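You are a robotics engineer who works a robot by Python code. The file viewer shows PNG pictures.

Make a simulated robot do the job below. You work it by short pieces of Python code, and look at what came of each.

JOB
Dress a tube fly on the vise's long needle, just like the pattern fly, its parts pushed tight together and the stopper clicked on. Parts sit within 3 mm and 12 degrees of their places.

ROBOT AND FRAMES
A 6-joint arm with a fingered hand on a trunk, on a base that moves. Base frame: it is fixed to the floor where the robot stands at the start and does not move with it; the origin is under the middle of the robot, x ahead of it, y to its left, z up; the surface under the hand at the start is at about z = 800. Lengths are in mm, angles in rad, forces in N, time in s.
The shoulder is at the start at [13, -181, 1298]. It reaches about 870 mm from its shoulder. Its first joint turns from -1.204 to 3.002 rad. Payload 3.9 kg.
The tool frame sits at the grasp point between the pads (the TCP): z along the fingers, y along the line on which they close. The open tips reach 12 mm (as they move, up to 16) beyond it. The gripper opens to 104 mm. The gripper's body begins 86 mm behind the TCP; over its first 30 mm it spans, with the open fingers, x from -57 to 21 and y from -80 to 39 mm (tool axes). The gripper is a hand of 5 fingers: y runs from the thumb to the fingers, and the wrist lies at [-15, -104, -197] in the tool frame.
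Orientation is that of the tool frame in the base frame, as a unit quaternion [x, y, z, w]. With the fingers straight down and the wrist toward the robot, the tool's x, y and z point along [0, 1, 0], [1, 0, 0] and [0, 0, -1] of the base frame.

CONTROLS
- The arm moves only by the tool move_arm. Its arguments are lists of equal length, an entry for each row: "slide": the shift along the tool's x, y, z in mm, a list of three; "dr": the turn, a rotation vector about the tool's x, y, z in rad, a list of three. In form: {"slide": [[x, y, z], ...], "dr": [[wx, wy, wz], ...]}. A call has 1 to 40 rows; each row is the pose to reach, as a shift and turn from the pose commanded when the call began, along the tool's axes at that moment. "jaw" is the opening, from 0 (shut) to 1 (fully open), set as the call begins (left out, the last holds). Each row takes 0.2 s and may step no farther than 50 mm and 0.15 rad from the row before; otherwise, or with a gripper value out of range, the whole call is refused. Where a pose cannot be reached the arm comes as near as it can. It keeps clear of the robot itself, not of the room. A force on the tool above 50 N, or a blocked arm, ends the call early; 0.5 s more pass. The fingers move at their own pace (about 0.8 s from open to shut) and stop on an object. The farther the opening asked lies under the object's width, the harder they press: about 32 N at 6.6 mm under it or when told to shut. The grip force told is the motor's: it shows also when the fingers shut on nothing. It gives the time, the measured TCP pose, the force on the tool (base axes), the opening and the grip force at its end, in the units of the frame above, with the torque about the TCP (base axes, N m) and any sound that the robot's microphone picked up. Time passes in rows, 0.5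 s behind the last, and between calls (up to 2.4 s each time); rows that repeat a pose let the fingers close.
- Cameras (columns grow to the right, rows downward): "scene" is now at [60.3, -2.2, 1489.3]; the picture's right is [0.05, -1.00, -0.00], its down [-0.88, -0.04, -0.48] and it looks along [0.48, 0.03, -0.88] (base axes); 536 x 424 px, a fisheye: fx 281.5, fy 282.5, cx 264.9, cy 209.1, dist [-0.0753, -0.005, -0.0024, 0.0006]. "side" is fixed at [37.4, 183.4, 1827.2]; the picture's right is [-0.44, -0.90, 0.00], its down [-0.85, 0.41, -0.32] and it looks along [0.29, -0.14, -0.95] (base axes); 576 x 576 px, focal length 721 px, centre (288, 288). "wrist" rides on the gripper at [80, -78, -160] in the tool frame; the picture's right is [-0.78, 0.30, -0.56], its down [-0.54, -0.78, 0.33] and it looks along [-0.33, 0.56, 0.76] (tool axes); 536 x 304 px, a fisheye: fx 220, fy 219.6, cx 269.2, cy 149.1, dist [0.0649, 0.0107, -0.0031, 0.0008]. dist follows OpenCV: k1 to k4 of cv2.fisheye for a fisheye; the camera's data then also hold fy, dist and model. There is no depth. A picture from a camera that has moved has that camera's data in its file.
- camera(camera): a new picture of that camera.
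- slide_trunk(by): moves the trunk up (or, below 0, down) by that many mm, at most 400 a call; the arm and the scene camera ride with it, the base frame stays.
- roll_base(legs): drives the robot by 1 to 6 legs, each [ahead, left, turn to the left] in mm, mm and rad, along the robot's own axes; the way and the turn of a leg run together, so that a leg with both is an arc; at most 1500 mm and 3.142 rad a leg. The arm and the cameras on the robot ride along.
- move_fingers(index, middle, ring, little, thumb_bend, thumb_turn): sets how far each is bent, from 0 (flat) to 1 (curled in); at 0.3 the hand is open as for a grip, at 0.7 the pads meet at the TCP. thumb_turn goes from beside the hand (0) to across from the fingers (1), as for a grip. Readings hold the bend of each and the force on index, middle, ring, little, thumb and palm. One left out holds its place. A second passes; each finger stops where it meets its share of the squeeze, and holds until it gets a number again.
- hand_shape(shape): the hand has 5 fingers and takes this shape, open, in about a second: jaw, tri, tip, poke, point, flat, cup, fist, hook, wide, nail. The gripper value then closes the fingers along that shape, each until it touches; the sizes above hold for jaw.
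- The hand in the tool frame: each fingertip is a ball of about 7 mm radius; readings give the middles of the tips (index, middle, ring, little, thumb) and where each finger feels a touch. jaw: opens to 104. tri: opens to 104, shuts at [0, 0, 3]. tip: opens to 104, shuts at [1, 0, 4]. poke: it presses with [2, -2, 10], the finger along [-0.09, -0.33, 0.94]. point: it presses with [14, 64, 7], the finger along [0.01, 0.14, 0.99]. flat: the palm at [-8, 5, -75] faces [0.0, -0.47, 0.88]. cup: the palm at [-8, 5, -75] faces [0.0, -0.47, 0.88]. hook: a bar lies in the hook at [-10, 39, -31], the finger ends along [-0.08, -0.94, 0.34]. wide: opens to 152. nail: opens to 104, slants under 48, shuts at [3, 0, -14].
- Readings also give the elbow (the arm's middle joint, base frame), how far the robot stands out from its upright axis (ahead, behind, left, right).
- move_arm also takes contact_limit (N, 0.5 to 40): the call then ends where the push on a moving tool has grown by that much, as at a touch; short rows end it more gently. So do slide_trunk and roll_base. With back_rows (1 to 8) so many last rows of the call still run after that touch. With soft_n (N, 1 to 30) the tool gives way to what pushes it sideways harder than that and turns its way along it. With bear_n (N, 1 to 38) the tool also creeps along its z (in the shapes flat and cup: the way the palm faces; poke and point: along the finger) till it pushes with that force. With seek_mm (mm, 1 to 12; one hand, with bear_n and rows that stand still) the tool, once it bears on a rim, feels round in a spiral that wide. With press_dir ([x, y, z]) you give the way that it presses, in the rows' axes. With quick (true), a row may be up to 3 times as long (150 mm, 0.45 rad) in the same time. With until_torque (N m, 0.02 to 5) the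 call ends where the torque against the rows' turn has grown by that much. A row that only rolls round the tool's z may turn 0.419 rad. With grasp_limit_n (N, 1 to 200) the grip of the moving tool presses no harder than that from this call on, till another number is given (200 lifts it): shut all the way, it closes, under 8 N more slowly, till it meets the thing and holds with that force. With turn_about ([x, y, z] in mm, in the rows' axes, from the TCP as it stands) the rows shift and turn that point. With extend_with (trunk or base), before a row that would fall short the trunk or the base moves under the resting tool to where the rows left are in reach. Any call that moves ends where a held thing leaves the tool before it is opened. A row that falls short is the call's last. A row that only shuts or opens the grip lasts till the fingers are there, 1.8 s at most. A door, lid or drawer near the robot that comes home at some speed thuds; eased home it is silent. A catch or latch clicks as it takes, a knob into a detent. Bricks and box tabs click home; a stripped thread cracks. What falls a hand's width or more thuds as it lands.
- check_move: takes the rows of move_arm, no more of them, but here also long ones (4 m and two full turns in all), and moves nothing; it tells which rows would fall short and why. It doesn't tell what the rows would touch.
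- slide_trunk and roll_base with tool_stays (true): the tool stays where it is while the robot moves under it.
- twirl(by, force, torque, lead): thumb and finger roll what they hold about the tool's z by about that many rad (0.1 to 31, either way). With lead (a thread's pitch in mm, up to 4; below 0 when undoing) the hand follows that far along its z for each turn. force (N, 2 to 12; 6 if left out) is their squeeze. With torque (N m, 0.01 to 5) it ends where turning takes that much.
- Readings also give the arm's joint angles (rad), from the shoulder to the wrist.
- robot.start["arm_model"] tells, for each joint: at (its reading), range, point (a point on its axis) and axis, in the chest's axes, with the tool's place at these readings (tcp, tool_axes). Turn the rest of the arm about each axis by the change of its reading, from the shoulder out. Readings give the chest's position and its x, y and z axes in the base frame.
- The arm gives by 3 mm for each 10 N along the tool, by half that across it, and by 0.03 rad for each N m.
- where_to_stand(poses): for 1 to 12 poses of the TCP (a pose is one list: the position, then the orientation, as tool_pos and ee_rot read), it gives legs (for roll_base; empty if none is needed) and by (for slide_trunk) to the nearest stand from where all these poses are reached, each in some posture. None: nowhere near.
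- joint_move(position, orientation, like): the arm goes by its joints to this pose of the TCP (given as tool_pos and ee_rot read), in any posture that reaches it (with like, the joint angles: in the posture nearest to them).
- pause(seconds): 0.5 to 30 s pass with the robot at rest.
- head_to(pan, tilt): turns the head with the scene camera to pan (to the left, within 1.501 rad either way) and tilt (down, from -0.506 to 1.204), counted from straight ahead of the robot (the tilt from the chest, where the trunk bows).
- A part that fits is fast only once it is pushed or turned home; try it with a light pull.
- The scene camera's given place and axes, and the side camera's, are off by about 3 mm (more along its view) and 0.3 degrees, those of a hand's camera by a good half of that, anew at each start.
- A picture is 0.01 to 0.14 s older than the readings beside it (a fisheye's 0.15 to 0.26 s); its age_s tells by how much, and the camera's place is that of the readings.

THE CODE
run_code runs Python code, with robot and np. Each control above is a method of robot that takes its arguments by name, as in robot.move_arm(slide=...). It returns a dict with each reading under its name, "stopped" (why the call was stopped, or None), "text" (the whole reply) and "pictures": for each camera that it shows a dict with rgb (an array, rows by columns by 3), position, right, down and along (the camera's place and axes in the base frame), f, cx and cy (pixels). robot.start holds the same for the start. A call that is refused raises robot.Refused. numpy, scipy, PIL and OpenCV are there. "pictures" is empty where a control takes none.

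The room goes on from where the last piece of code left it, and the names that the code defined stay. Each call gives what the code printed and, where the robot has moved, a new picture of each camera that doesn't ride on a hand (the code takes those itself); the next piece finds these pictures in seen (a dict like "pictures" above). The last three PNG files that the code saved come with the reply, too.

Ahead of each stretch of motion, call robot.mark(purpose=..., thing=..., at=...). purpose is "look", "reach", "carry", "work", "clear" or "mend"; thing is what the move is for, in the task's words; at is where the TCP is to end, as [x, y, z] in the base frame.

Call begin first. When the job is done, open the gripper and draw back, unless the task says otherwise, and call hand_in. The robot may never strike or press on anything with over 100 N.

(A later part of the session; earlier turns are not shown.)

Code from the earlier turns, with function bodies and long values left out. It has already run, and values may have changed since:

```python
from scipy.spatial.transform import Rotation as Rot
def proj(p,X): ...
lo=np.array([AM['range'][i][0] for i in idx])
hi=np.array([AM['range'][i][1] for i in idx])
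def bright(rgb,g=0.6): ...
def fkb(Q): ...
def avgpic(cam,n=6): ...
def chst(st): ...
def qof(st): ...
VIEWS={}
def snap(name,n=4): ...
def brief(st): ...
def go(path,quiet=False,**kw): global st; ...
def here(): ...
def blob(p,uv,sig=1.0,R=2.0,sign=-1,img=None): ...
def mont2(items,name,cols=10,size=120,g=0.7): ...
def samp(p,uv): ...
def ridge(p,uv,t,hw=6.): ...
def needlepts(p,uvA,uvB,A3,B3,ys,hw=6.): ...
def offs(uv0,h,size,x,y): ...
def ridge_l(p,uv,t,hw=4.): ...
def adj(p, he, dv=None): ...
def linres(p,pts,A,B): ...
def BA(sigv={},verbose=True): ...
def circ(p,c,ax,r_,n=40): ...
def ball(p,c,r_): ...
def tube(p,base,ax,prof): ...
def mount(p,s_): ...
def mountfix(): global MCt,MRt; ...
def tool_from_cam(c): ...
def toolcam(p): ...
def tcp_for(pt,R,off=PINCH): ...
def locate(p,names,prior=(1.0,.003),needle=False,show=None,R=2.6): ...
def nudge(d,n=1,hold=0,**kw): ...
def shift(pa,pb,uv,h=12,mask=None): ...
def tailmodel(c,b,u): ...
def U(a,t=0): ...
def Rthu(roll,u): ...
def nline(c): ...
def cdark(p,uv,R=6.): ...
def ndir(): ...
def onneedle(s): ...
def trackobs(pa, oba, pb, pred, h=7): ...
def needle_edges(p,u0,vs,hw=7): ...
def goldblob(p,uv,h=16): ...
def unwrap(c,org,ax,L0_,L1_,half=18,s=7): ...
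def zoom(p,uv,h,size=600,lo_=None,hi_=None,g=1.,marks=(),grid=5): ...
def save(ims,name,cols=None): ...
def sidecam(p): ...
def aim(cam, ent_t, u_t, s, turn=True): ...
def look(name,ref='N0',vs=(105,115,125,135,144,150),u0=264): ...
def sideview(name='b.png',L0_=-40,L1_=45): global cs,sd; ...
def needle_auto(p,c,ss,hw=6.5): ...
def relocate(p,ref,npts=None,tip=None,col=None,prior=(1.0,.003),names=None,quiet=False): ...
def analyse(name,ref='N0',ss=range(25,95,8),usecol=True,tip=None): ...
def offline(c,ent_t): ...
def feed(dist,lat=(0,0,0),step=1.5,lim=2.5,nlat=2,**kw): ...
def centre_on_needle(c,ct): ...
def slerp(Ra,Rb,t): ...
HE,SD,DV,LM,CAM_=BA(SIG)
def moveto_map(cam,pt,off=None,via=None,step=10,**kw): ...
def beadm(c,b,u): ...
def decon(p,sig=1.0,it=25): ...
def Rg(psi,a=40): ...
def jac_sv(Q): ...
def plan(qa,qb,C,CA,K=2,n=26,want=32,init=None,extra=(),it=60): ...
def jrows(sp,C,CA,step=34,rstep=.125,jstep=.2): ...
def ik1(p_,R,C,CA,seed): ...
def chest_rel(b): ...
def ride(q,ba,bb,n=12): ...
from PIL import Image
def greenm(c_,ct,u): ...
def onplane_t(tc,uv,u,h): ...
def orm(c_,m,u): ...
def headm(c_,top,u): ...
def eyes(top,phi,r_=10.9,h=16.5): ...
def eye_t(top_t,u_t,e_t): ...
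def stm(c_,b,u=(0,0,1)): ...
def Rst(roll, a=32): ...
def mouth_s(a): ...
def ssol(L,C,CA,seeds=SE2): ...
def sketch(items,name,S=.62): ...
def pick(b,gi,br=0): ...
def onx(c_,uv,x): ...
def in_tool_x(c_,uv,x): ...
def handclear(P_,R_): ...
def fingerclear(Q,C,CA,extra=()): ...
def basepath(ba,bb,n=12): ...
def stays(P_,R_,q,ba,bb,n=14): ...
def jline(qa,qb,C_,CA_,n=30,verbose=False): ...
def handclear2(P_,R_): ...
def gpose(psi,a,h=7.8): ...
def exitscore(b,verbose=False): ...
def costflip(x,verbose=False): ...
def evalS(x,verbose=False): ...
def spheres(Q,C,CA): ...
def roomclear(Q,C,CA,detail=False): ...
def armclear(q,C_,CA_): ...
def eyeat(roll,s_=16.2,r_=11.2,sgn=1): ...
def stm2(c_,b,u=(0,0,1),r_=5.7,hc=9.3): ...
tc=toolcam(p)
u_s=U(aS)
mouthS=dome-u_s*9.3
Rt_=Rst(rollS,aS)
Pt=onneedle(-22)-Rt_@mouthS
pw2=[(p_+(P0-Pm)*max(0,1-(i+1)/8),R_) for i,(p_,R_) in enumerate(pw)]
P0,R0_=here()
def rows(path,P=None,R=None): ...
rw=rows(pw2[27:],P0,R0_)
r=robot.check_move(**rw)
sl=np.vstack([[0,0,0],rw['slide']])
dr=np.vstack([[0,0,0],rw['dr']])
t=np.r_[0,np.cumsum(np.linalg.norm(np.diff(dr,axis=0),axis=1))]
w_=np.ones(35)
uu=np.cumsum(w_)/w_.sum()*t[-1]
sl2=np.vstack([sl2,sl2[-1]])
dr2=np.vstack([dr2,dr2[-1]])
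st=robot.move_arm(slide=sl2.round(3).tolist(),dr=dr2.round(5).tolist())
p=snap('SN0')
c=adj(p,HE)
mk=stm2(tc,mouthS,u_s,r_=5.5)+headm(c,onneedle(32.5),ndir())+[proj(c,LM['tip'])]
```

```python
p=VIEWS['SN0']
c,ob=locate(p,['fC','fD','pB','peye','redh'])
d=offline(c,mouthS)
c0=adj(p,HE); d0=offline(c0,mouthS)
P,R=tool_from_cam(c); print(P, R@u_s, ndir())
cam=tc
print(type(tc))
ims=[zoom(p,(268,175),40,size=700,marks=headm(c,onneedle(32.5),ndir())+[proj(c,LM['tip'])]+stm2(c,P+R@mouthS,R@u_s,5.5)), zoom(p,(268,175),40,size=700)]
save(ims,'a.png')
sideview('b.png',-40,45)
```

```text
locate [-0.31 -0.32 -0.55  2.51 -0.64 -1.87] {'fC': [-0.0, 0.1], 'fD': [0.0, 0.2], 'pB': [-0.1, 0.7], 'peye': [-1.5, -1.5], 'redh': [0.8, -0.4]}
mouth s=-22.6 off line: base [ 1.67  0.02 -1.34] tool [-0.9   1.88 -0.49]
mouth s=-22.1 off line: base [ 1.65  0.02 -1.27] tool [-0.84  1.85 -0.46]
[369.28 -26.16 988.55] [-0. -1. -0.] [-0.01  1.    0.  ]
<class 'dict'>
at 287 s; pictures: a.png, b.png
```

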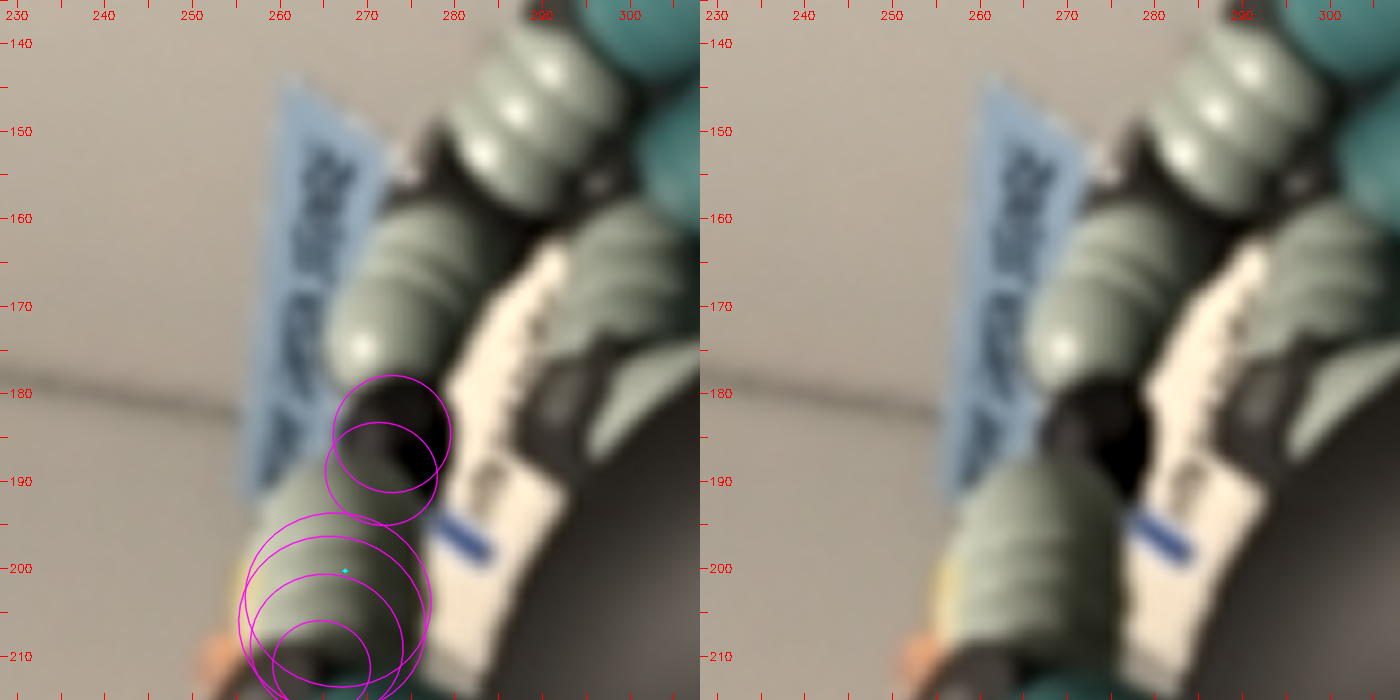

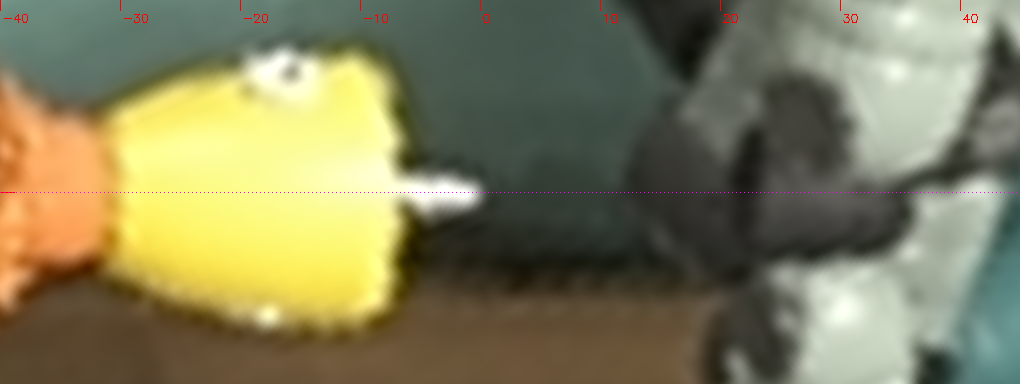

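```python
sd=avgpic('side',8); cs=sidecam(sd)
uv=proj(cs,onneedle(-22))
P,R=tool_from_cam(c)
m0=stm2(cs,onneedle(-22),-ndir(),5.5); m1=stm2(cs,P+R@mouthS,R@u_s,5.5)
ims=[zoom(sd,uv,22,size=660,lo_=5,hi_=120),zoom(sd,uv,22,size=660,lo_=5,hi_=120,marks=m0+[proj(cs,LM['tip'])]),zoom(sd,uv,22,size=660,lo_=5,hi_=120,marks=m1)]
save(ims,'a.png')
print('cam right',c['right'],'down',c['down'],'pos',c['position'])
for e in ([1,0,0],[0,1,0],[0,0,1]):
    m=P+R@mouthS
    print(e,proj(c,m+np.array(e))-proj(c,m),proj(cs,m+np.array(e))-proj(cs,m))
print(here()[0]+here()[1]@mouthS-LM['tip'])
```

```text
cam right [ 0.12 -0.09 -0.99] down [-0.81  0.56 -0.16] pos [ 289.51 -203.46  991.53]
[1, 0, 0] [ 0.14 -1.05] [-0.35 -0.64]
[0, 1, 0] [-0.12  0.47] [-0.7   0.31]
[0, 0, 1] [-1.16 -0.18] [ 0.04 -0.33]
[  1.4  -21.83  -0.17]
at 287 s; pictures: a.png
```

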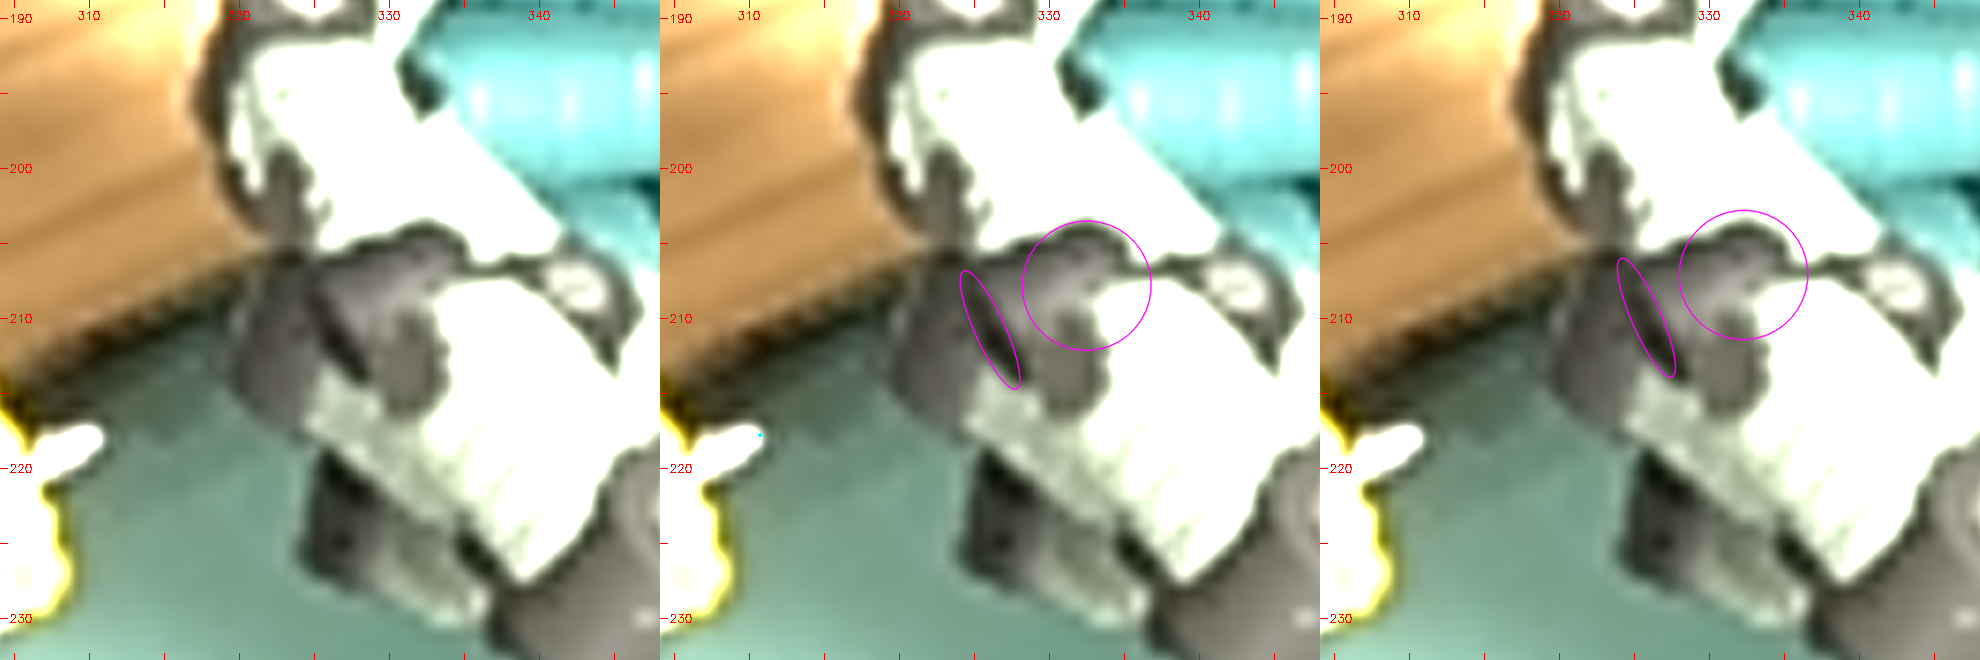

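```python
print(st['fingertips'])
print({k:st[k] for k in st if k not in('pictures','text')})
P,R=here()
for t in st['fingertips']:
    t=np.array(t,float); w=(R@(t-mouthS)); print(t,w, np.hypot(w[0],w[2]))
sc=avgpic('scene',4)
uv=proj(sc,onneedle(-22)); print(uv)
save([zoom(sc,uv,30,size=800,lo_=5,hi_=200)],'a.png')
```

```text
[[3.1, 8.6, -13.8], [-9.3, -4.8, -53.5], [-24.6, -5.8, -60.9], [-37.1, -7.3, -66.3], [3.4, -12.8, -15.2]]
{'stopped': None, 'time': 286.5, 'tool_pos': [368.8, -25.4, 989.7], 'ee_rot': [-0.407, -0.297, -0.578, 0.641], 'force': [0.7, -0.2, 0.2], 'moment': [-0.07, 0.0, -0.02], 'grip_width': 6.6, 'grip_force': 2.7, 'shape': 'nail', 'bend': [0.75, 0.97, 0.99, 1.0, 0.5, 1.0], 'finger forces': [2.4, 0.0, 0.1, 0.0, 2.5, 0.0], 'fingertips': [[3.1, 8.6, -13.8], [-9.3, -4.8, -53.5], [-24.6, -5.8, -60.9], [-37.1, -7.3, -66.3], [3.4, -12.8, -15.2]], 'touch': [[2.4, 4.9, -13.1], None, None, None, [2.0, -6.8, -15.5]], 'joint angles': [-0.757, 0.979, 0.0, 2.077, -1.957, -0.864, -1.56], 'elbow': [177.6, -453.3, 1035.2], "joints allow a turn about the tool's z of": [0.349, -2.094], 'trunk travel left (down, up)': [-288.0, 169.0], 'robot x, y, heading': [-60.1, -51.3, 0.729], 'stands out': [358.0, 295.0, 284.0, 539.0], 'chest position': [-63.0, -63.5, 1182.9], 'chest axes': [[0.7456, 0.6621, -0.0756], [-0.6638, 0.7479, 0.0034], [0.0588, 0.0476, 0.9971]], 'head pan, tilt': [-0.75, 0.799]}
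[  3.1   8.6 -13.8] [ 9.56 -8.65  0.04] 9.564854483659111
[ -9.3  -4.8 -53.5] [ -9.1  -36.83 -27.65] 29.10831526288014
[-24.6  -5.8 -60.9] [-13.11 -35.59 -44.15] 46.0542896389631
[-37.1  -7.3 -66.3] [-17.   -34.02 -57.19] 59.66272352057368
[  3.4 -12.8 -15.2] [-11.57 -10.     3.44] 12.069676636891236
[243.94 220.47]
at 287 s; pictures: a.png
```

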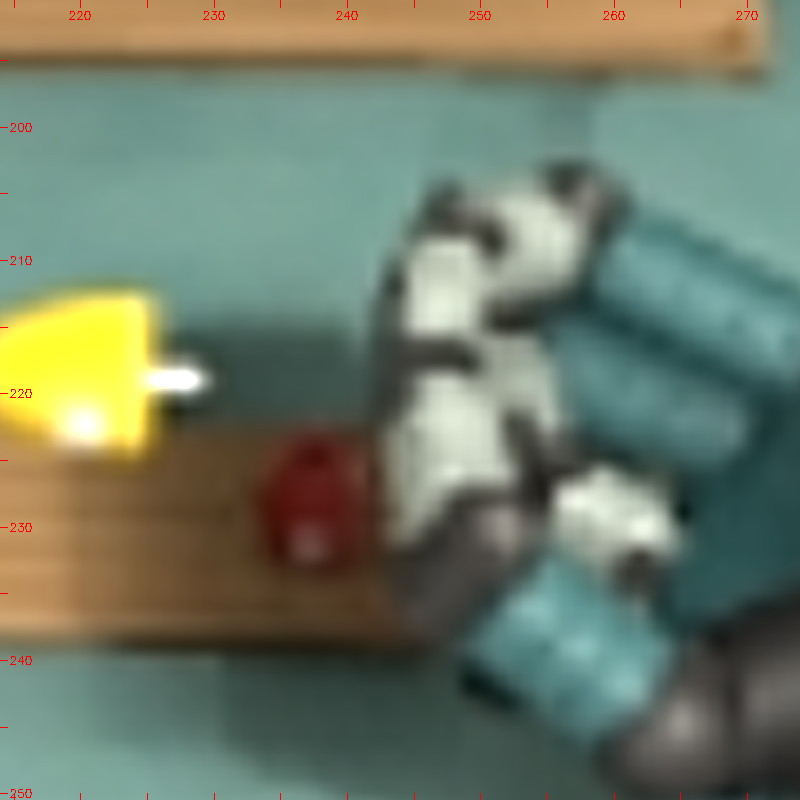

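```python
P,R=here()
robot.mark(purpose='carry',thing='stopper',at=(P+ndir()*30.5+np.array([-0.8,0,1.7])).round(1).tolist())
feed(17.5,lat=(-0.8,0,1.7),step=3,lim=2.5,nlat=3)
p=snap('SN1')
c,ob=locate(p,['fC','fD','pB','peye','redh'])
d=offline(c,mouthS); offline(adj(p,HE),mouthS)
P,R=tool_from_cam(c)
ims=[zoom(p,(270,190),28,size=700,marks=headm(c,onneedle(32.5),ndir())+[proj(c,LM['tip'])]+stm2(c,P+R@mouthS,R@u_s,5.5)), zoom(p,(270,190),28,size=700)]
save(ims,'a.png')
sd=avgpic('side',8); cs=sidecam(sd)
uv=proj(cs,onneedle(-4))
m0=stm2(cs,onneedle(-4.5),-ndir(),5.5)
save([zoom(sd,uv,22,size=660,lo_=5,hi_=140),zoom(sd,uv,22,size=660,lo_=5,hi_=140,marks=m0+[proj(cs,LM['tip'])])],'b.png')
```

```text
{'stopped': None, 'time': 288.3, 'tool_pos': [367.8, -7.0, 991.0], 'ee_rot': [-0.407, -0.297, -0.578, 0.641], 'force': [0.7, -0.5, -0.6], 'moment': [0.01, 0.01, 0.01], 'grip_width': 7.2, 'grip_force': 2.9, 'finger forces': [2.5, 0.1, 0.1, 0.1, 2.4, 0.0]}
  tips [4.3, 8.7, -14.1] [3.4, -12.8, -15.2] q [-0.688, 0.883, 0.0, 2.093, -1.997, -0.752, -1.581] trunk [-288.0, 169.0]
   touch : [[1.5, 3.7, -13.3], None, None, None, [1.7, -7.2, -16.2]]
   joints allow a turn about the tool's z of : [0.349, -2.094]
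  err [-0.04  0.9  -0.4 ] [0. 0. 0.]
locate [-0.94 -1.26  0.58  1.09 -0.7  -0.01] {'fC': [-0.1, -0.2], 'fD': [0.1, -0.1], 'pB': [0.2, 0.6], 'peye': [-1.5, -1.5], 'redh': [0.3, 0.5]}
mouth s=-4.8 off line: base [-1.68 -0.02  2.21] tool [ 1.63 -2.04  0.92]
mouth s=-3.5 off line: base [-0.73 -0.01  1.39] tool [ 1.07 -0.97  0.61]
at 289 s; pictures: scene, side, a.png, b.png
```

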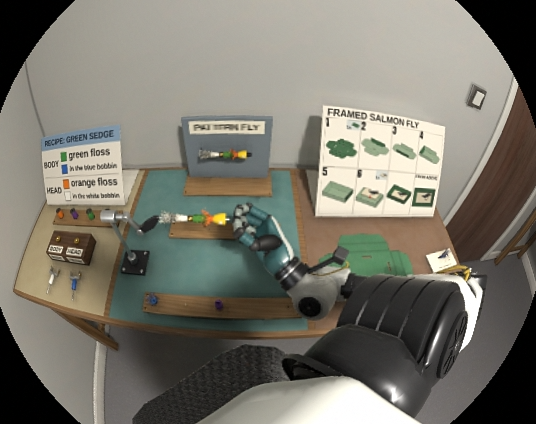

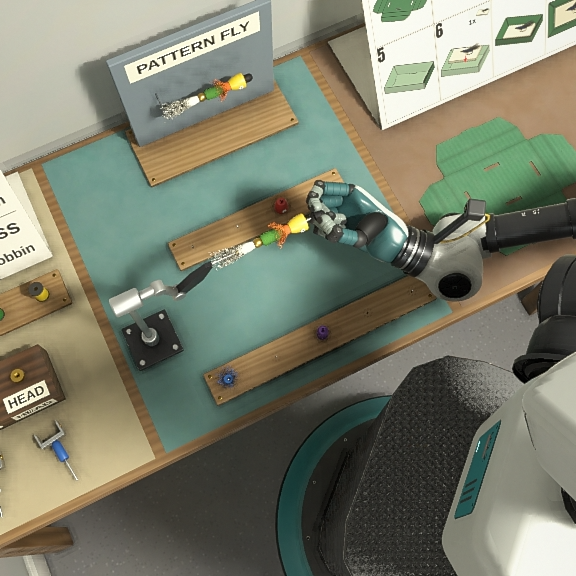

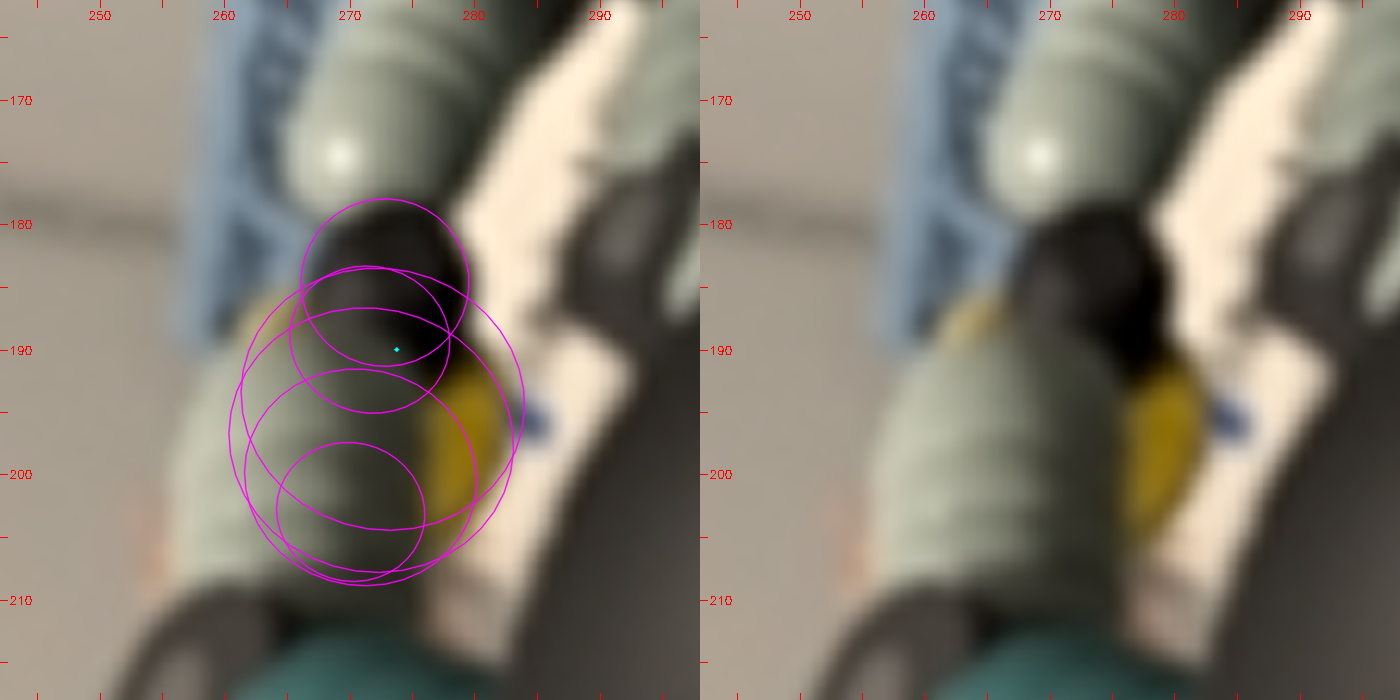

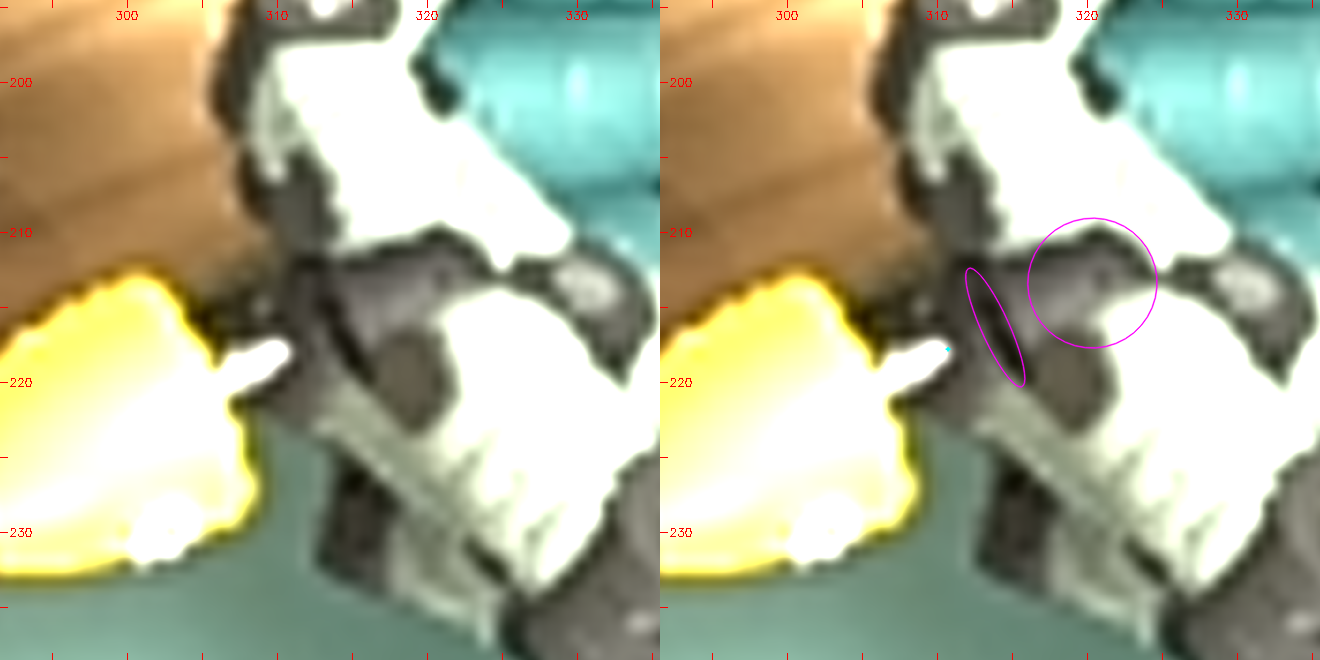

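```python
P,R=here()
robot.mark(purpose='work',thing='stopper',at=(P+ndir()*13+np.array([0.6,0,-0.8])).round(1).tolist())
feed(13,lat=(0.6,0,-0.8),step=1.3,lim=2.2,nlat=2)
print(st['text'][-500:])
p=snap('SN2')
sideview('b.png',-45,40)
save([zoom(p,(272,188),28,size=700)],'a.png')
```

```text
{'stopped': "stopped in row 10: the force on the tool changed by as much as was asked; the commanded pose now lies on the row's line, as far along as the tool got", 'time': 291.6, 'tool_pos': [369.2, 4.7, 989.5], 'ee_rot': [-0.408, -0.298, -0.577, 0.641], 'force': [1.1, -1.7, 0.8], 'moment': [-0.06, 0.03, 0.03], 'grip_width': 6.1, 'grip_force': 3.8, 'finger forces': [3.1, 0.0, 0.0, 0.1, 2.4, 0.0]}
  tips [4.3, 8.9, -12.4] [3.4, -12.8, -15.2] q [-0.637, 0.819, 0.0, 2.093, -2.037, -0.677, -1.583] trunk [-288.0, 169.0]
   touch : [[1.9, 3.7, -12.3], None, None, None, [1.9, -6.0, -15.3]]
   joints allow a turn about the tool's z of : [0.524, -1.92]
   stopped in row 10 : the force on the tool changed by as much as was asked; the commanded pose now lies on the row's line, as far along as the tool got
  err [ 0.92 -1.3  -0.7 ] [-0.17  0.04  0.09]

joints allow a turn about the tool's z of: [0.524, -1.92]
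trunk travel left (down, up): [-288.0, 169.0]
robot x, y, heading: [-60.1, -51.3, 0.729]
stands out: [377.0, 295.0, 284.0, 505.0]
chest position: [-63.4, -62.4, 1184.3]
chest axes: [[0.7456, 0.6621, -0.0754], [-0.6637, 0.748, 0.0035], [0.0588, 0.0474, 0.9971]]
head pan, tilt: [-0.75, 0.799]
stopped in row 10: the force on the tool changed by as much as was asked; the commanded pose now lies on the row's line, as far along as the tool got
at 292 s; pictures: scene, side, b.png, a.png
```

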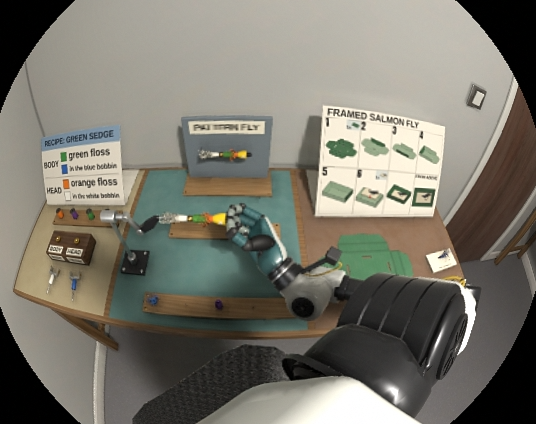

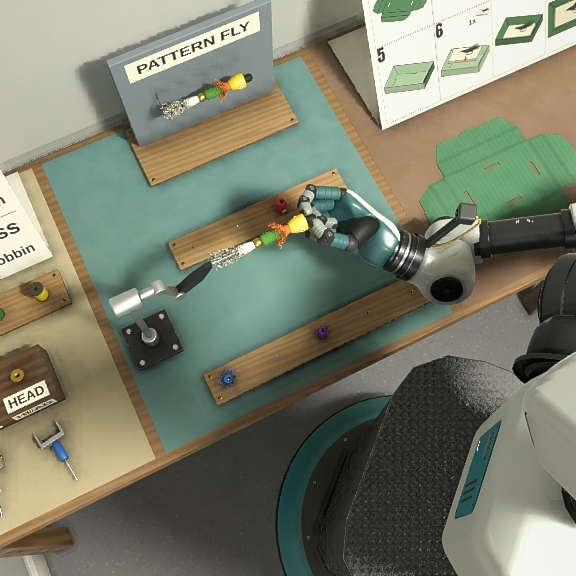

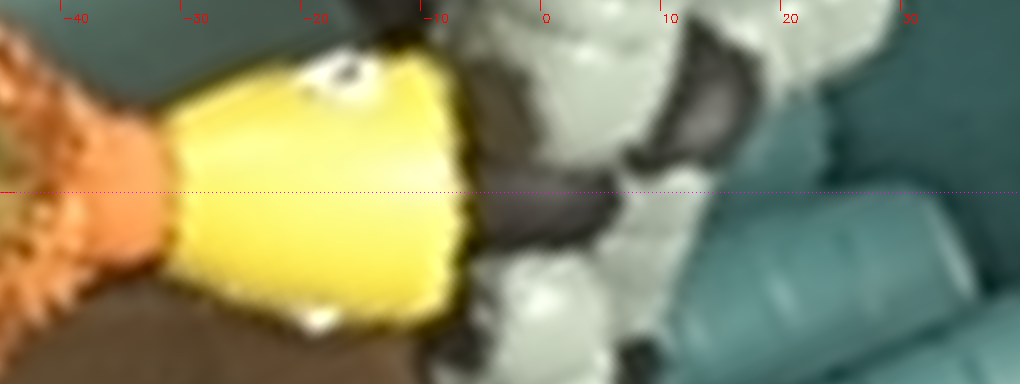

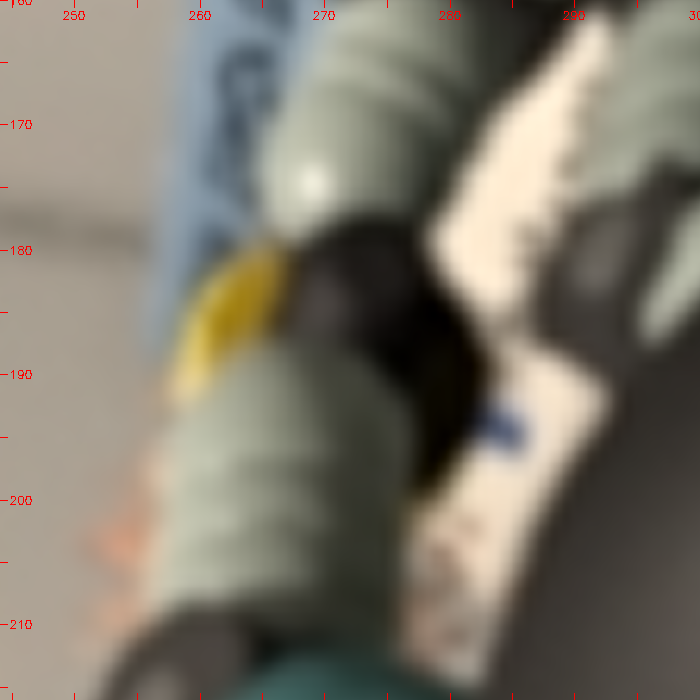

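```python
P,R=here()
robot.mark(purpose='work',thing='stopper',at=(P+ndir()*3).round(1).tolist())
go([(P,R)]*7,bear_n=7,press_dir=(R.T@ndir()).tolist())
print(st['text'])
p=snap('SN3')
sideview('b.png',-45,40)
save([zoom(p,(272,188),28,size=700)],'a.png')
```

```text
{'stopped': None, 'time': 293.2, 'tool_pos': [367.9, 6.9, 991.6], 'ee_rot': [-0.407, -0.297, -0.579, 0.641], 'force': [0.7, -6.7, 1.0], 'moment': [-0.1, 0.02, -0.07], 'grip_width': 6.2, 'grip_force': 5.9, 'finger forces': [10.7, 0.0, 0.1, 0.1, 8.0, 0.0]}
  tips [3.4, 8.6, -14.1] [4.2, -12.9, -16.1] q [-0.621, 0.798, 0.0, 2.093, -2.044, -0.656, -1.587] trunk [-288.0, 169.0]
   mean force : [0.46, -3.59, 1.33]
   touch : [[1.1, 5.6, -10.9], None, None, None, [2.8, -7.9, -15.4]]
   joints allow a turn about the tool's z of : [0.524, -1.92]
   heard : snap
  err [-1.3  2.2  2.1] [ 0.21 -0.09 -0.16]
time: 293.2
tool_pos: [367.9, 6.9, 991.6]
ee_rot: [-0.407, -0.297, -0.579, 0.641]
force: [0.7, -6.7, 1.0]
mean force: [0.46, -3.59, 1.33]
moment: [-0.1, 0.02, -0.07]
grip_width: 6.2
grip_force: 5.9
shape: nail
bend: [0.75, 1.0, 1.0, 1.0, 0.5, 1.0]
finger forces: [10.7, 0.0, 0.1, 0.1, 8.0, 0.0]
fingertips: [[3.4, 8.6, -14.1], [-8.4, -1.7, -58.2], [-24.8, -3.7, -65.1], [-37.7, -6.2, -70.0], [4.2, -12.9, -16.1]]
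touch: [[1.1, 5.6, -10.9], -, -, -, [2.8, -7.9, -15.4]]
joint angles: [-0.621, 0.798, 0.0, 2.093, -2.044, -0.656, -1.587]
elbow: [145.8, -428.8, 985.8]
joints allow a turn about the tool's z of: [0.524, -1.92]
trunk travel left (down, up): [-288.0, 169.0]
robot x, y, heading: [-60.1, -51.4, 0.729]
stands out: [379.0, 295.0, 284.0, 500.0]
chest position: [-64.6, -64.1, 1184.4]
chest axes: [[0.7458, 0.662, -0.0747], [-0.6636, 0.7481, 0.0041], [0.0586, 0.0465, 0.9972]]
head pan, tilt: [-0.75, 0.799]
heard: snap
at 294 s; pictures: scene, side, b.png, a.png
```

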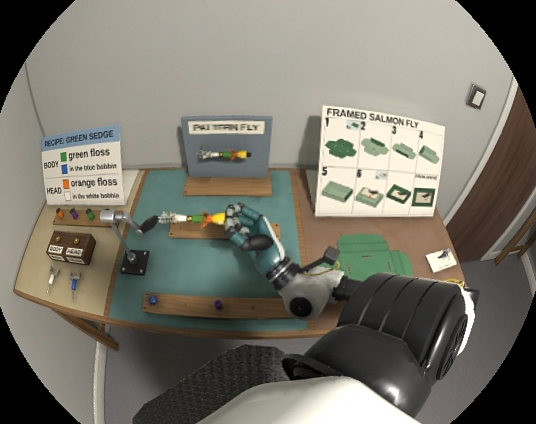

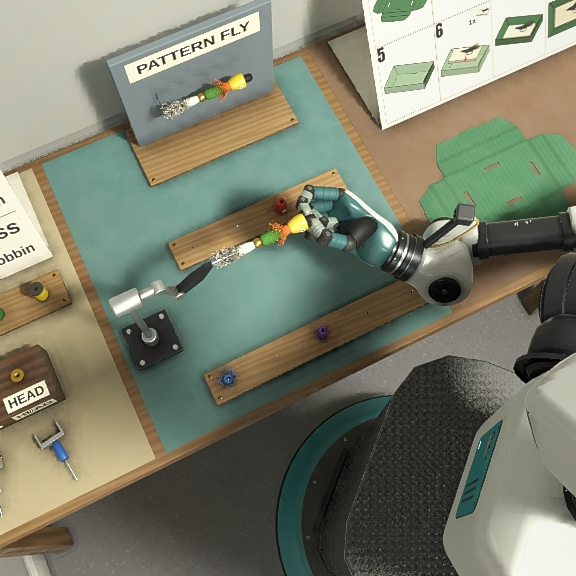

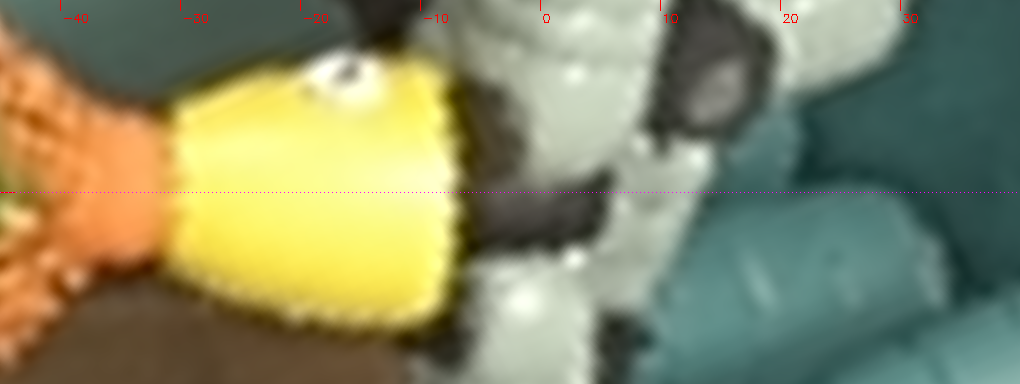

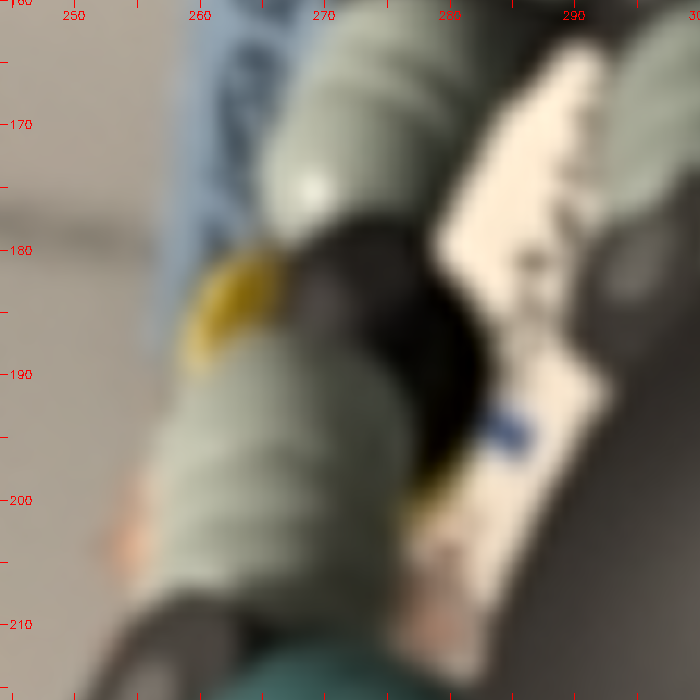

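```python
P,R=here()
robot.mark(purpose='work',thing='stopper',at=(P-ndir()*2).round(1).tolist())
go([(P,R)]*6,bear_n=2.5,press_dir=(R.T@(-ndir())).tolist())
print(st['text'][:420])
p=snap('SN4')
sideview('b.png',-45,40)
save([zoom(p,(272,188),28,size=700)],'a.png')
```

```text
{'stopped': None, 'time': 295.5, 'tool_pos': [367.4, 3.9, 990.4], 'ee_rot': [-0.407, -0.296, -0.578, 0.642], 'force': [1.6, 1.8, 0.0], 'moment': [-0.02, -0.03, 0.0], 'grip_width': 6.3, 'grip_force': 5.3, 'finger forces': [3.6, 0.0, 0.0, 0.0, 1.9, 0.0]}
  tips [3.0, 9.0, -12.8] [3.1, -13.8, -14.9] q [-0.642, 0.824, 0.0, 2.093, -2.03, -0.684, -1.583] trunk [-288.0, 169.0]
   mean force : [0.52, 0.38, 1.05]
   touch : [[0.7, 4.1, -10.4], None, None, None, [2.3, -6.6, -15.4]]
   joints allow a turn about the tool's z of : [0.524, -1.92]
  err [-0.5 -3.  -1.2] [0.08 0.15 0.09]
time: 295.5
tool_pos: [367.4, 3.9, 990.4]
ee_rot: [-0.407, -0.296, -0.578, 0.642]
force: [1.6, 1.8, 0.0]
mean force: [0.52, 0.38, 1.05]
moment: [-0.02, -0.03, 0.0]
grip_width: 6.3
grip_force: 5.3
shape: nail
bend: [0.74, 0.98, 1.0, 1.0, 0.5, 1.0]
finger forces: [3.6, 0.0, 0.0, 0.0, 1.9, 0.0]
fingertips: [[3.0, 9.0, -12.8], [-9.0, -3.4, -53.8], [-25.4, -4.7, -61.6], [-36.0, -6.7, -68.3], [3.1, -13.8, -14.9]]
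touch: [[
at 296 s; pictures: scene, side, b.png, a.png
```

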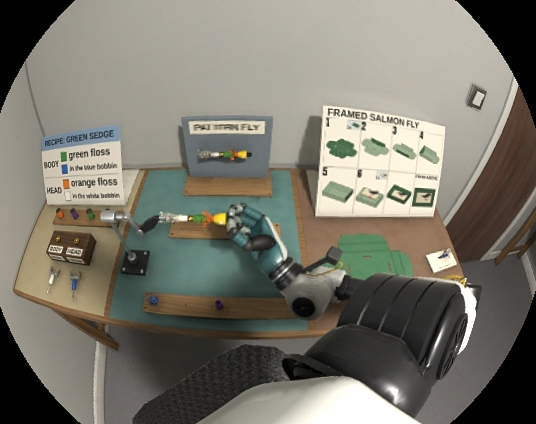

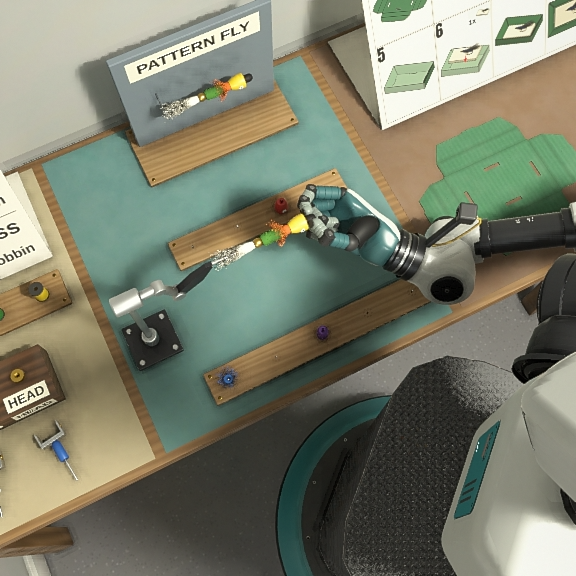

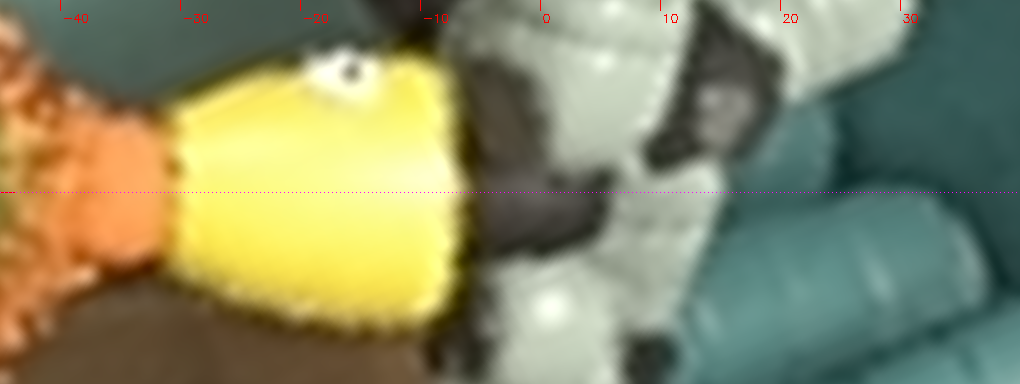

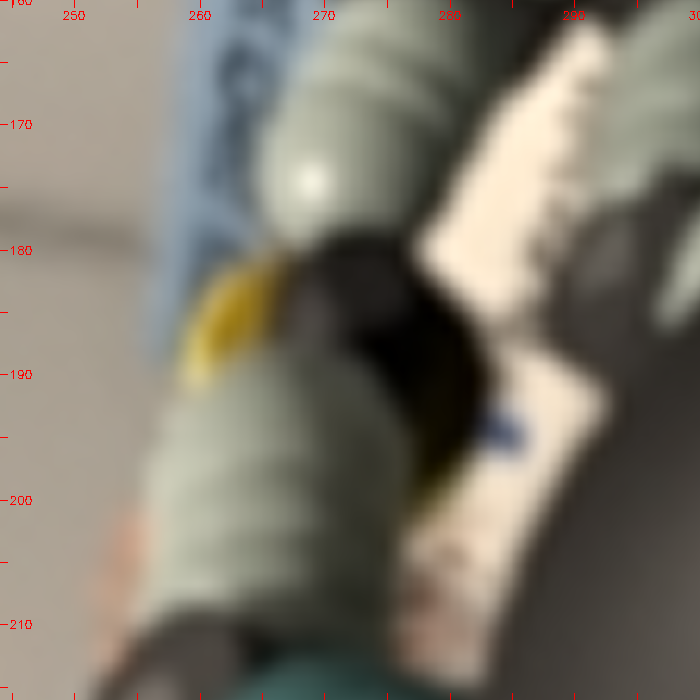

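```python
sd=avgpic('side',10); cs=sidecam(sd)
sc=avgpic('scene',10)
uv=proj(cs,onneedle(18))
mk=[proj(cs,eyeat(r)) for r in (-20,-10,0,10,20)]
uv2=proj(sc,onneedle(18))
mk2=[proj(sc,eyeat(r)) for r in (-20,-10,0,10,20)]
print(mk,mk2)
save([zoom(sd,uv,16,size=640),zoom(sd,uv,16,size=640,marks=mk),zoom(sc,uv2,14,size=640),zoom(sc,uv2,14,size=640,marks=mk2+headm(sc,onneedle(32.5),ndir()))],'a.png',cols=2)
```

```text
[array([303.07, 230.99]), array([303.28, 230.74]), array([303.37, 230.24]), array([303.34, 229.52]), array([303.2 , 228.59])] [array([223.39, 226.1 ]), array([223.3 , 225.69]), array([223.22, 225.12]), array([223.16, 224.39]), array([223.11, 223.53])]
at 296 s; pictures: a.png
```

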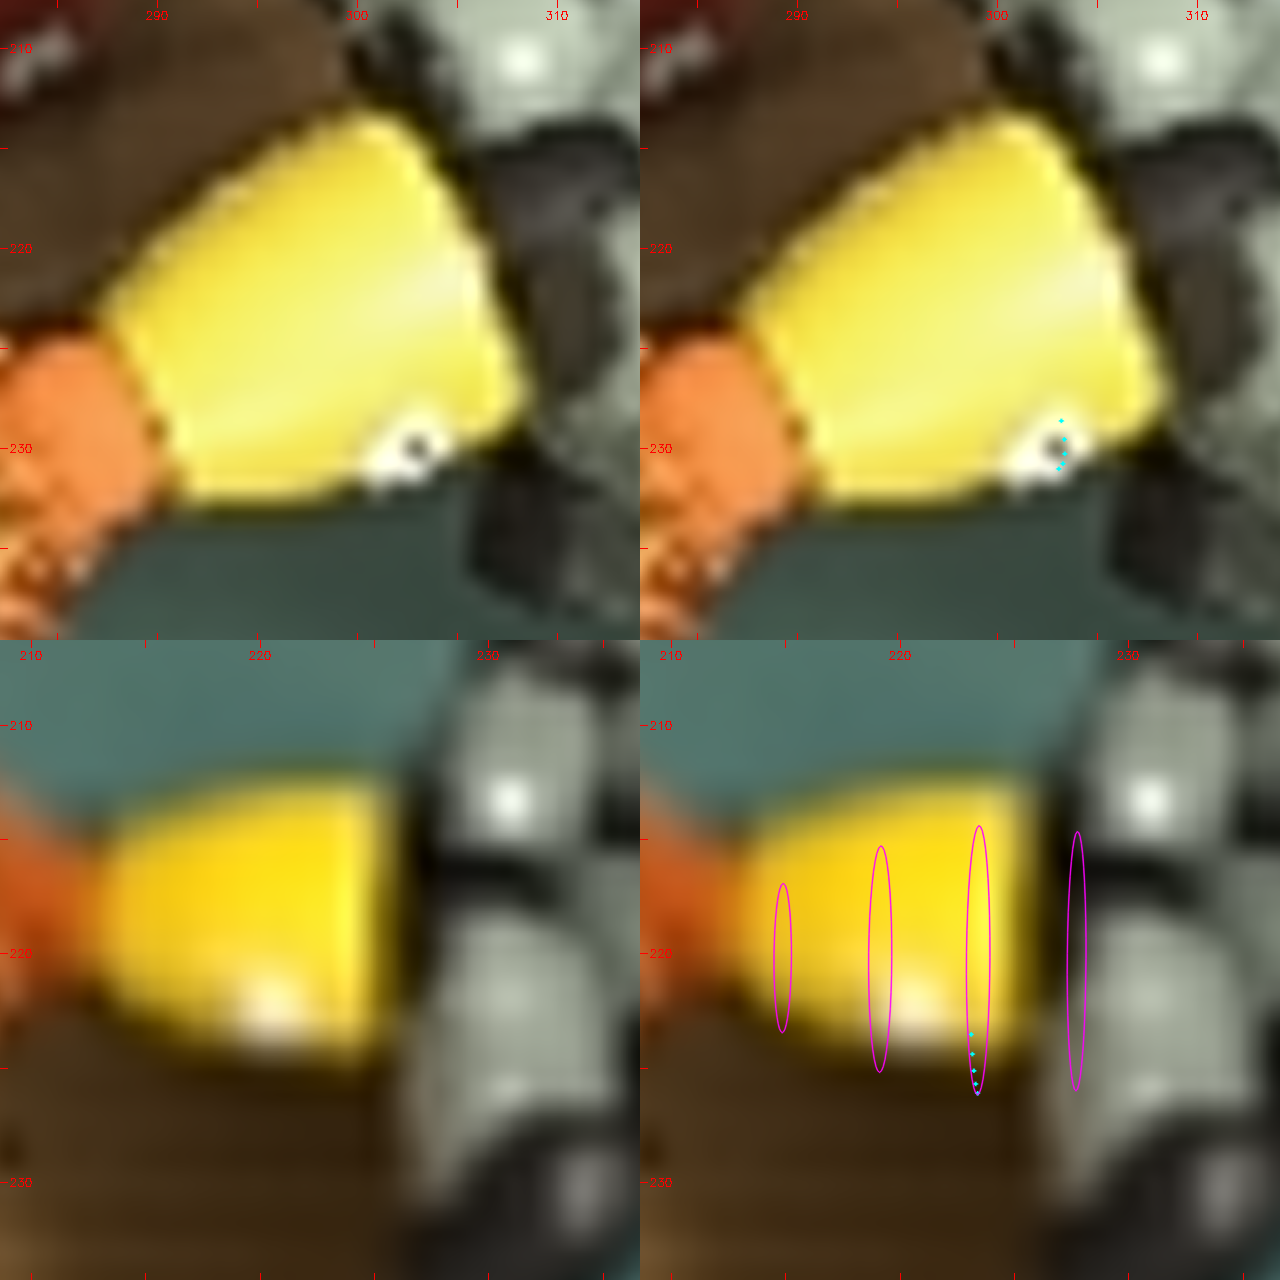

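```python
P,R=here(); C_,CA_=chst(st)
for e in ([0,-50,0],[0,-70,20],[0,-90,40],[10,-100,60],[-20,-90,60],[20,-110,60],[0,-110,90],[30,-120,80]):
    try:
        q=ik1(P+np.array(e),R,C_,CA_,qof(st)); print(e,q.round(2),'arm',round(armclear(q,C_,CA_),1),'room',roomclear(q[None],C_,CA_).round(1))
    except AssertionError as er: print(e,'fail',er)
print(lo,hi)
print('now',armclear(qof(st),C_,CA_))
```

```text
[0, -50, 0] [-0.87  1.12  2.06 -1.89 -1.03 -1.54] arm 29.8 room [29.8]
[0, -70, 20] fail [1.99]
[0, -90, 40] fail [34.1]
[10, -100, 60] fail [51.37]
[-20, -90, 60] fail [38.9]
[20, -110, 60] fail [68.5]
[0, -110, 90] fail [62.61]
[30, -120, 80] fail [81.81]
[-1.15 -0.4   0.03 -2.86 -2.01 -3.  ] [2.97 2.57 2.51 2.86 2.01 3.  ]
now 27.669273934128157
at 296 s; pictures: none, as the robot has not moved
```

```python
q0=qof(st)
def fk1(q):
    T,Rt,_,_=fkb(np.array(q)[None]); return CA_@T[0]+C_, CA_@Rt[0]
print(fk1(q0)[0],P)
for e in ([0,-60,0],[-20,-60,0],[-40,-60,0],[-40,-80,0],[-60,-80,0],[-60,-80,20],[-60,-100,0],[-80,-80,30],[-80,-60,50]):
  for yaw,pit in ((0,0),(-15,0),(0,-15),(-15,-15),(15,-15),(0,-30)):
    Rn=Rot.from_euler('z',yaw,degrees=True).as_matrix()@Rot.from_euler('x',pit,degrees=True).as_matrix()@R
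    try:
        q=ik1(P+np.array(e),Rn,C_,CA_,q0); print(e,yaw,pit,q.round(2),'arm',round(armclear(q,C_,CA_),1),'room',roomclear(q[None],C_,CA_).round(1))
    except AssertionError as er: print(e,yaw,pit,'fail',er)
```

```text
[365.16   6.6  992.17] [367.4   3.9 990.4]
[0, -60, 0] 0 0 [-0.93  1.18  2.06 -1.86 -1.11 -1.53] arm 30.1 room [30.1]
[0, -60, 0] -15 0 [-0.81  0.8   2.13 -1.86 -0.94 -1.8 ] arm 16.8 room [16.8]
[0, -60, 0] 0 -15 fail [37.51]
[0, -60, 0] -15 -15 [-1.02  1.12  2.27 -1.54 -1.11 -2.1 ] arm 55.2 room [55.2]
[0, -60, 0] 15 -15 fail [63.04]
[0, -60, 0] 0 -30 fail [81.43]
[-20, -60, 0] 0 0 [-0.95  1.13  2.09 -1.9  -1.1  -1.56] arm 28.6 room [28.6]
[-20, -60, 0] -15 0 [-0.84  0.75  2.16 -1.92 -0.93 -1.8 ] arm 16.7 room [16.7]
[-20, -60, 0] 0 -15 fail [30.79]
[-20, -60, 0] -15 -15 [-1.03  1.01  2.3  -1.61 -1.04 -2.13] arm 54.0 room [54.]
[-20, -60, 0] 15 -15 fail [54.5]
[-20, -60, 0] 0 -30 fail [70.83]
[-40, -60, 0] 0 0 [-0.97  1.07  2.13 -1.96 -1.07 -1.58] arm 27.6 room [27.6]
[-40, -60, 0] -15 0 [-0.88  0.69  2.19 -1.98 -0.92 -1.8 ] arm 16.9 room [16.9]
[-40, -60, 0] 0 -15 fail [19.09]
[-40, -60, 0] -15 -15 [-1.05  0.91  2.32 -1.69 -0.98 -2.15] arm 53.8 room [53.8]
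[-40, -60, 0] 15 -15 fail [45.03]
[-40, -60, 0] 0 -30 fail [56.21]
[-40, -80, 0] 0 0 [-1.08  1.2   2.11 -1.9  -1.24 -1.57] arm 28.0 room [28.]
[-40, -80, 0] -15 0 [-0.95  0.79  2.18 -1.94 -1.04 -1.77] arm 18.0 room [18.]
[-40, -80, 0] 0 -15 fail [27.03]
[-40, -80, 0] -15 -15 [-1.17  1.11  2.31 -1.65 -1.2  -2.08] arm 56.4 room [56.4]
[-40, -80, 0] 15 -15 fail [52.01]
[-40, -80, 0] 0 -30 fail [65.11]
[-60, -80, 0] 0 0 [-1.09  1.12  2.14 -1.97 -1.2  -1.59] arm 27.2 room [27.2]
[-60, -80, 0] -15 0 [-0.99  0.73  2.2  -2.01 -1.02 -1.76] arm 20.0 room [20.]
[-60, -80, 0] 0 -15 fail [21.38]
[-60, -80, 0] -15 -15 [-1.18  0.98  2.33 -1.74 -1.11 -2.09] arm 59.2 room [59.2]
[-60, -80, 0] 15 -15 fail [56.36]
[-60, -80, 0] 0 -30 fail [56.04]
[-60, -80, 20] 0 0 [-1.19  1.3   2.2  -1.85 -1.35 -1.67] arm 43.1 room [43.1]
[-60, -80, 20] -15 0 [-1.02  0.8   2.27 -1.94 -1.06 -1.83] arm 36.8 room [36.8]
[-60, -80, 20] 0 -15 fail [32.]
[-60, -80, 20] -15 -15 [-1.26  1.14  2.39 -1.66 -1.27 -2.14] arm 77.0 room [77.]
[-60, -80, 20] 15 -15 fail [65.09]
[-60, -80, 20] 0 -30 fail [65.61]
[-60, -100, 0] 0 0 [-1.2   1.25  2.12 -1.91 -1.36 -1.58] arm 27.5 room [27.5]
[-60, -100, 0] -15 0 [-1.06  0.83  2.19 -1.97 -1.14 -1.74] arm 21.0 room [21.]
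[-60, -100, 0] 0 -15 fail [30.59]
[-60, -100, 0] -15 -15 [-1.31  1.17  2.31 -1.7  -1.34 -2.04] arm 61.0 room [61.]
[-60, -100, 0] 15 -15 fail [63.05]
[-60, -100, 0] 0 -30 fail [64.18]
[-80, -80, 30] 0 0 [-1.23  1.28  2.25 -1.88 -1.36 -1.72] arm 50.6 room [50.6]
[-80, -80, 30] -15 0 [-1.07  0.75  2.32 -1.99 -1.05 -1.85] arm 51.3 room [51.3]
[-80, -80, 30] 0 -15 fail [28.24]
[-80, -80, 30] -15 -15 [-1.29  1.05  2.44 -1.73 -1.22 -2.17] arm 91.4 room [91.4]
[-80, -80, 30] 15 -15 fail [63.91]
[-80, -80, 30] 0 -30 fail [54.25]
[-80, -60, 50] 0 0 [-1.19  1.28  2.33 -1.83 -1.31 -1.8 ] arm 66.9 room [66.9]
[-80, -60, 50] -15 0 [-1.02  0.68  2.39 -1.96 -0.94 -1.93] arm 67.1 room [67.1]
[-80, -60, 50] 0 -15 fail [27.5]
[-80, -60, 50] -15 -15 [-1.2   0.93  2.52 -1.7  -1.06 -2.28] arm 107.4 room [99.2]
[-80, -60, 50] 15 -15 fail [52.9]
[-80, -60, 50] 0 -30 fail [54.77]
at 296 s; pictures: none, as the robot has not moved
```

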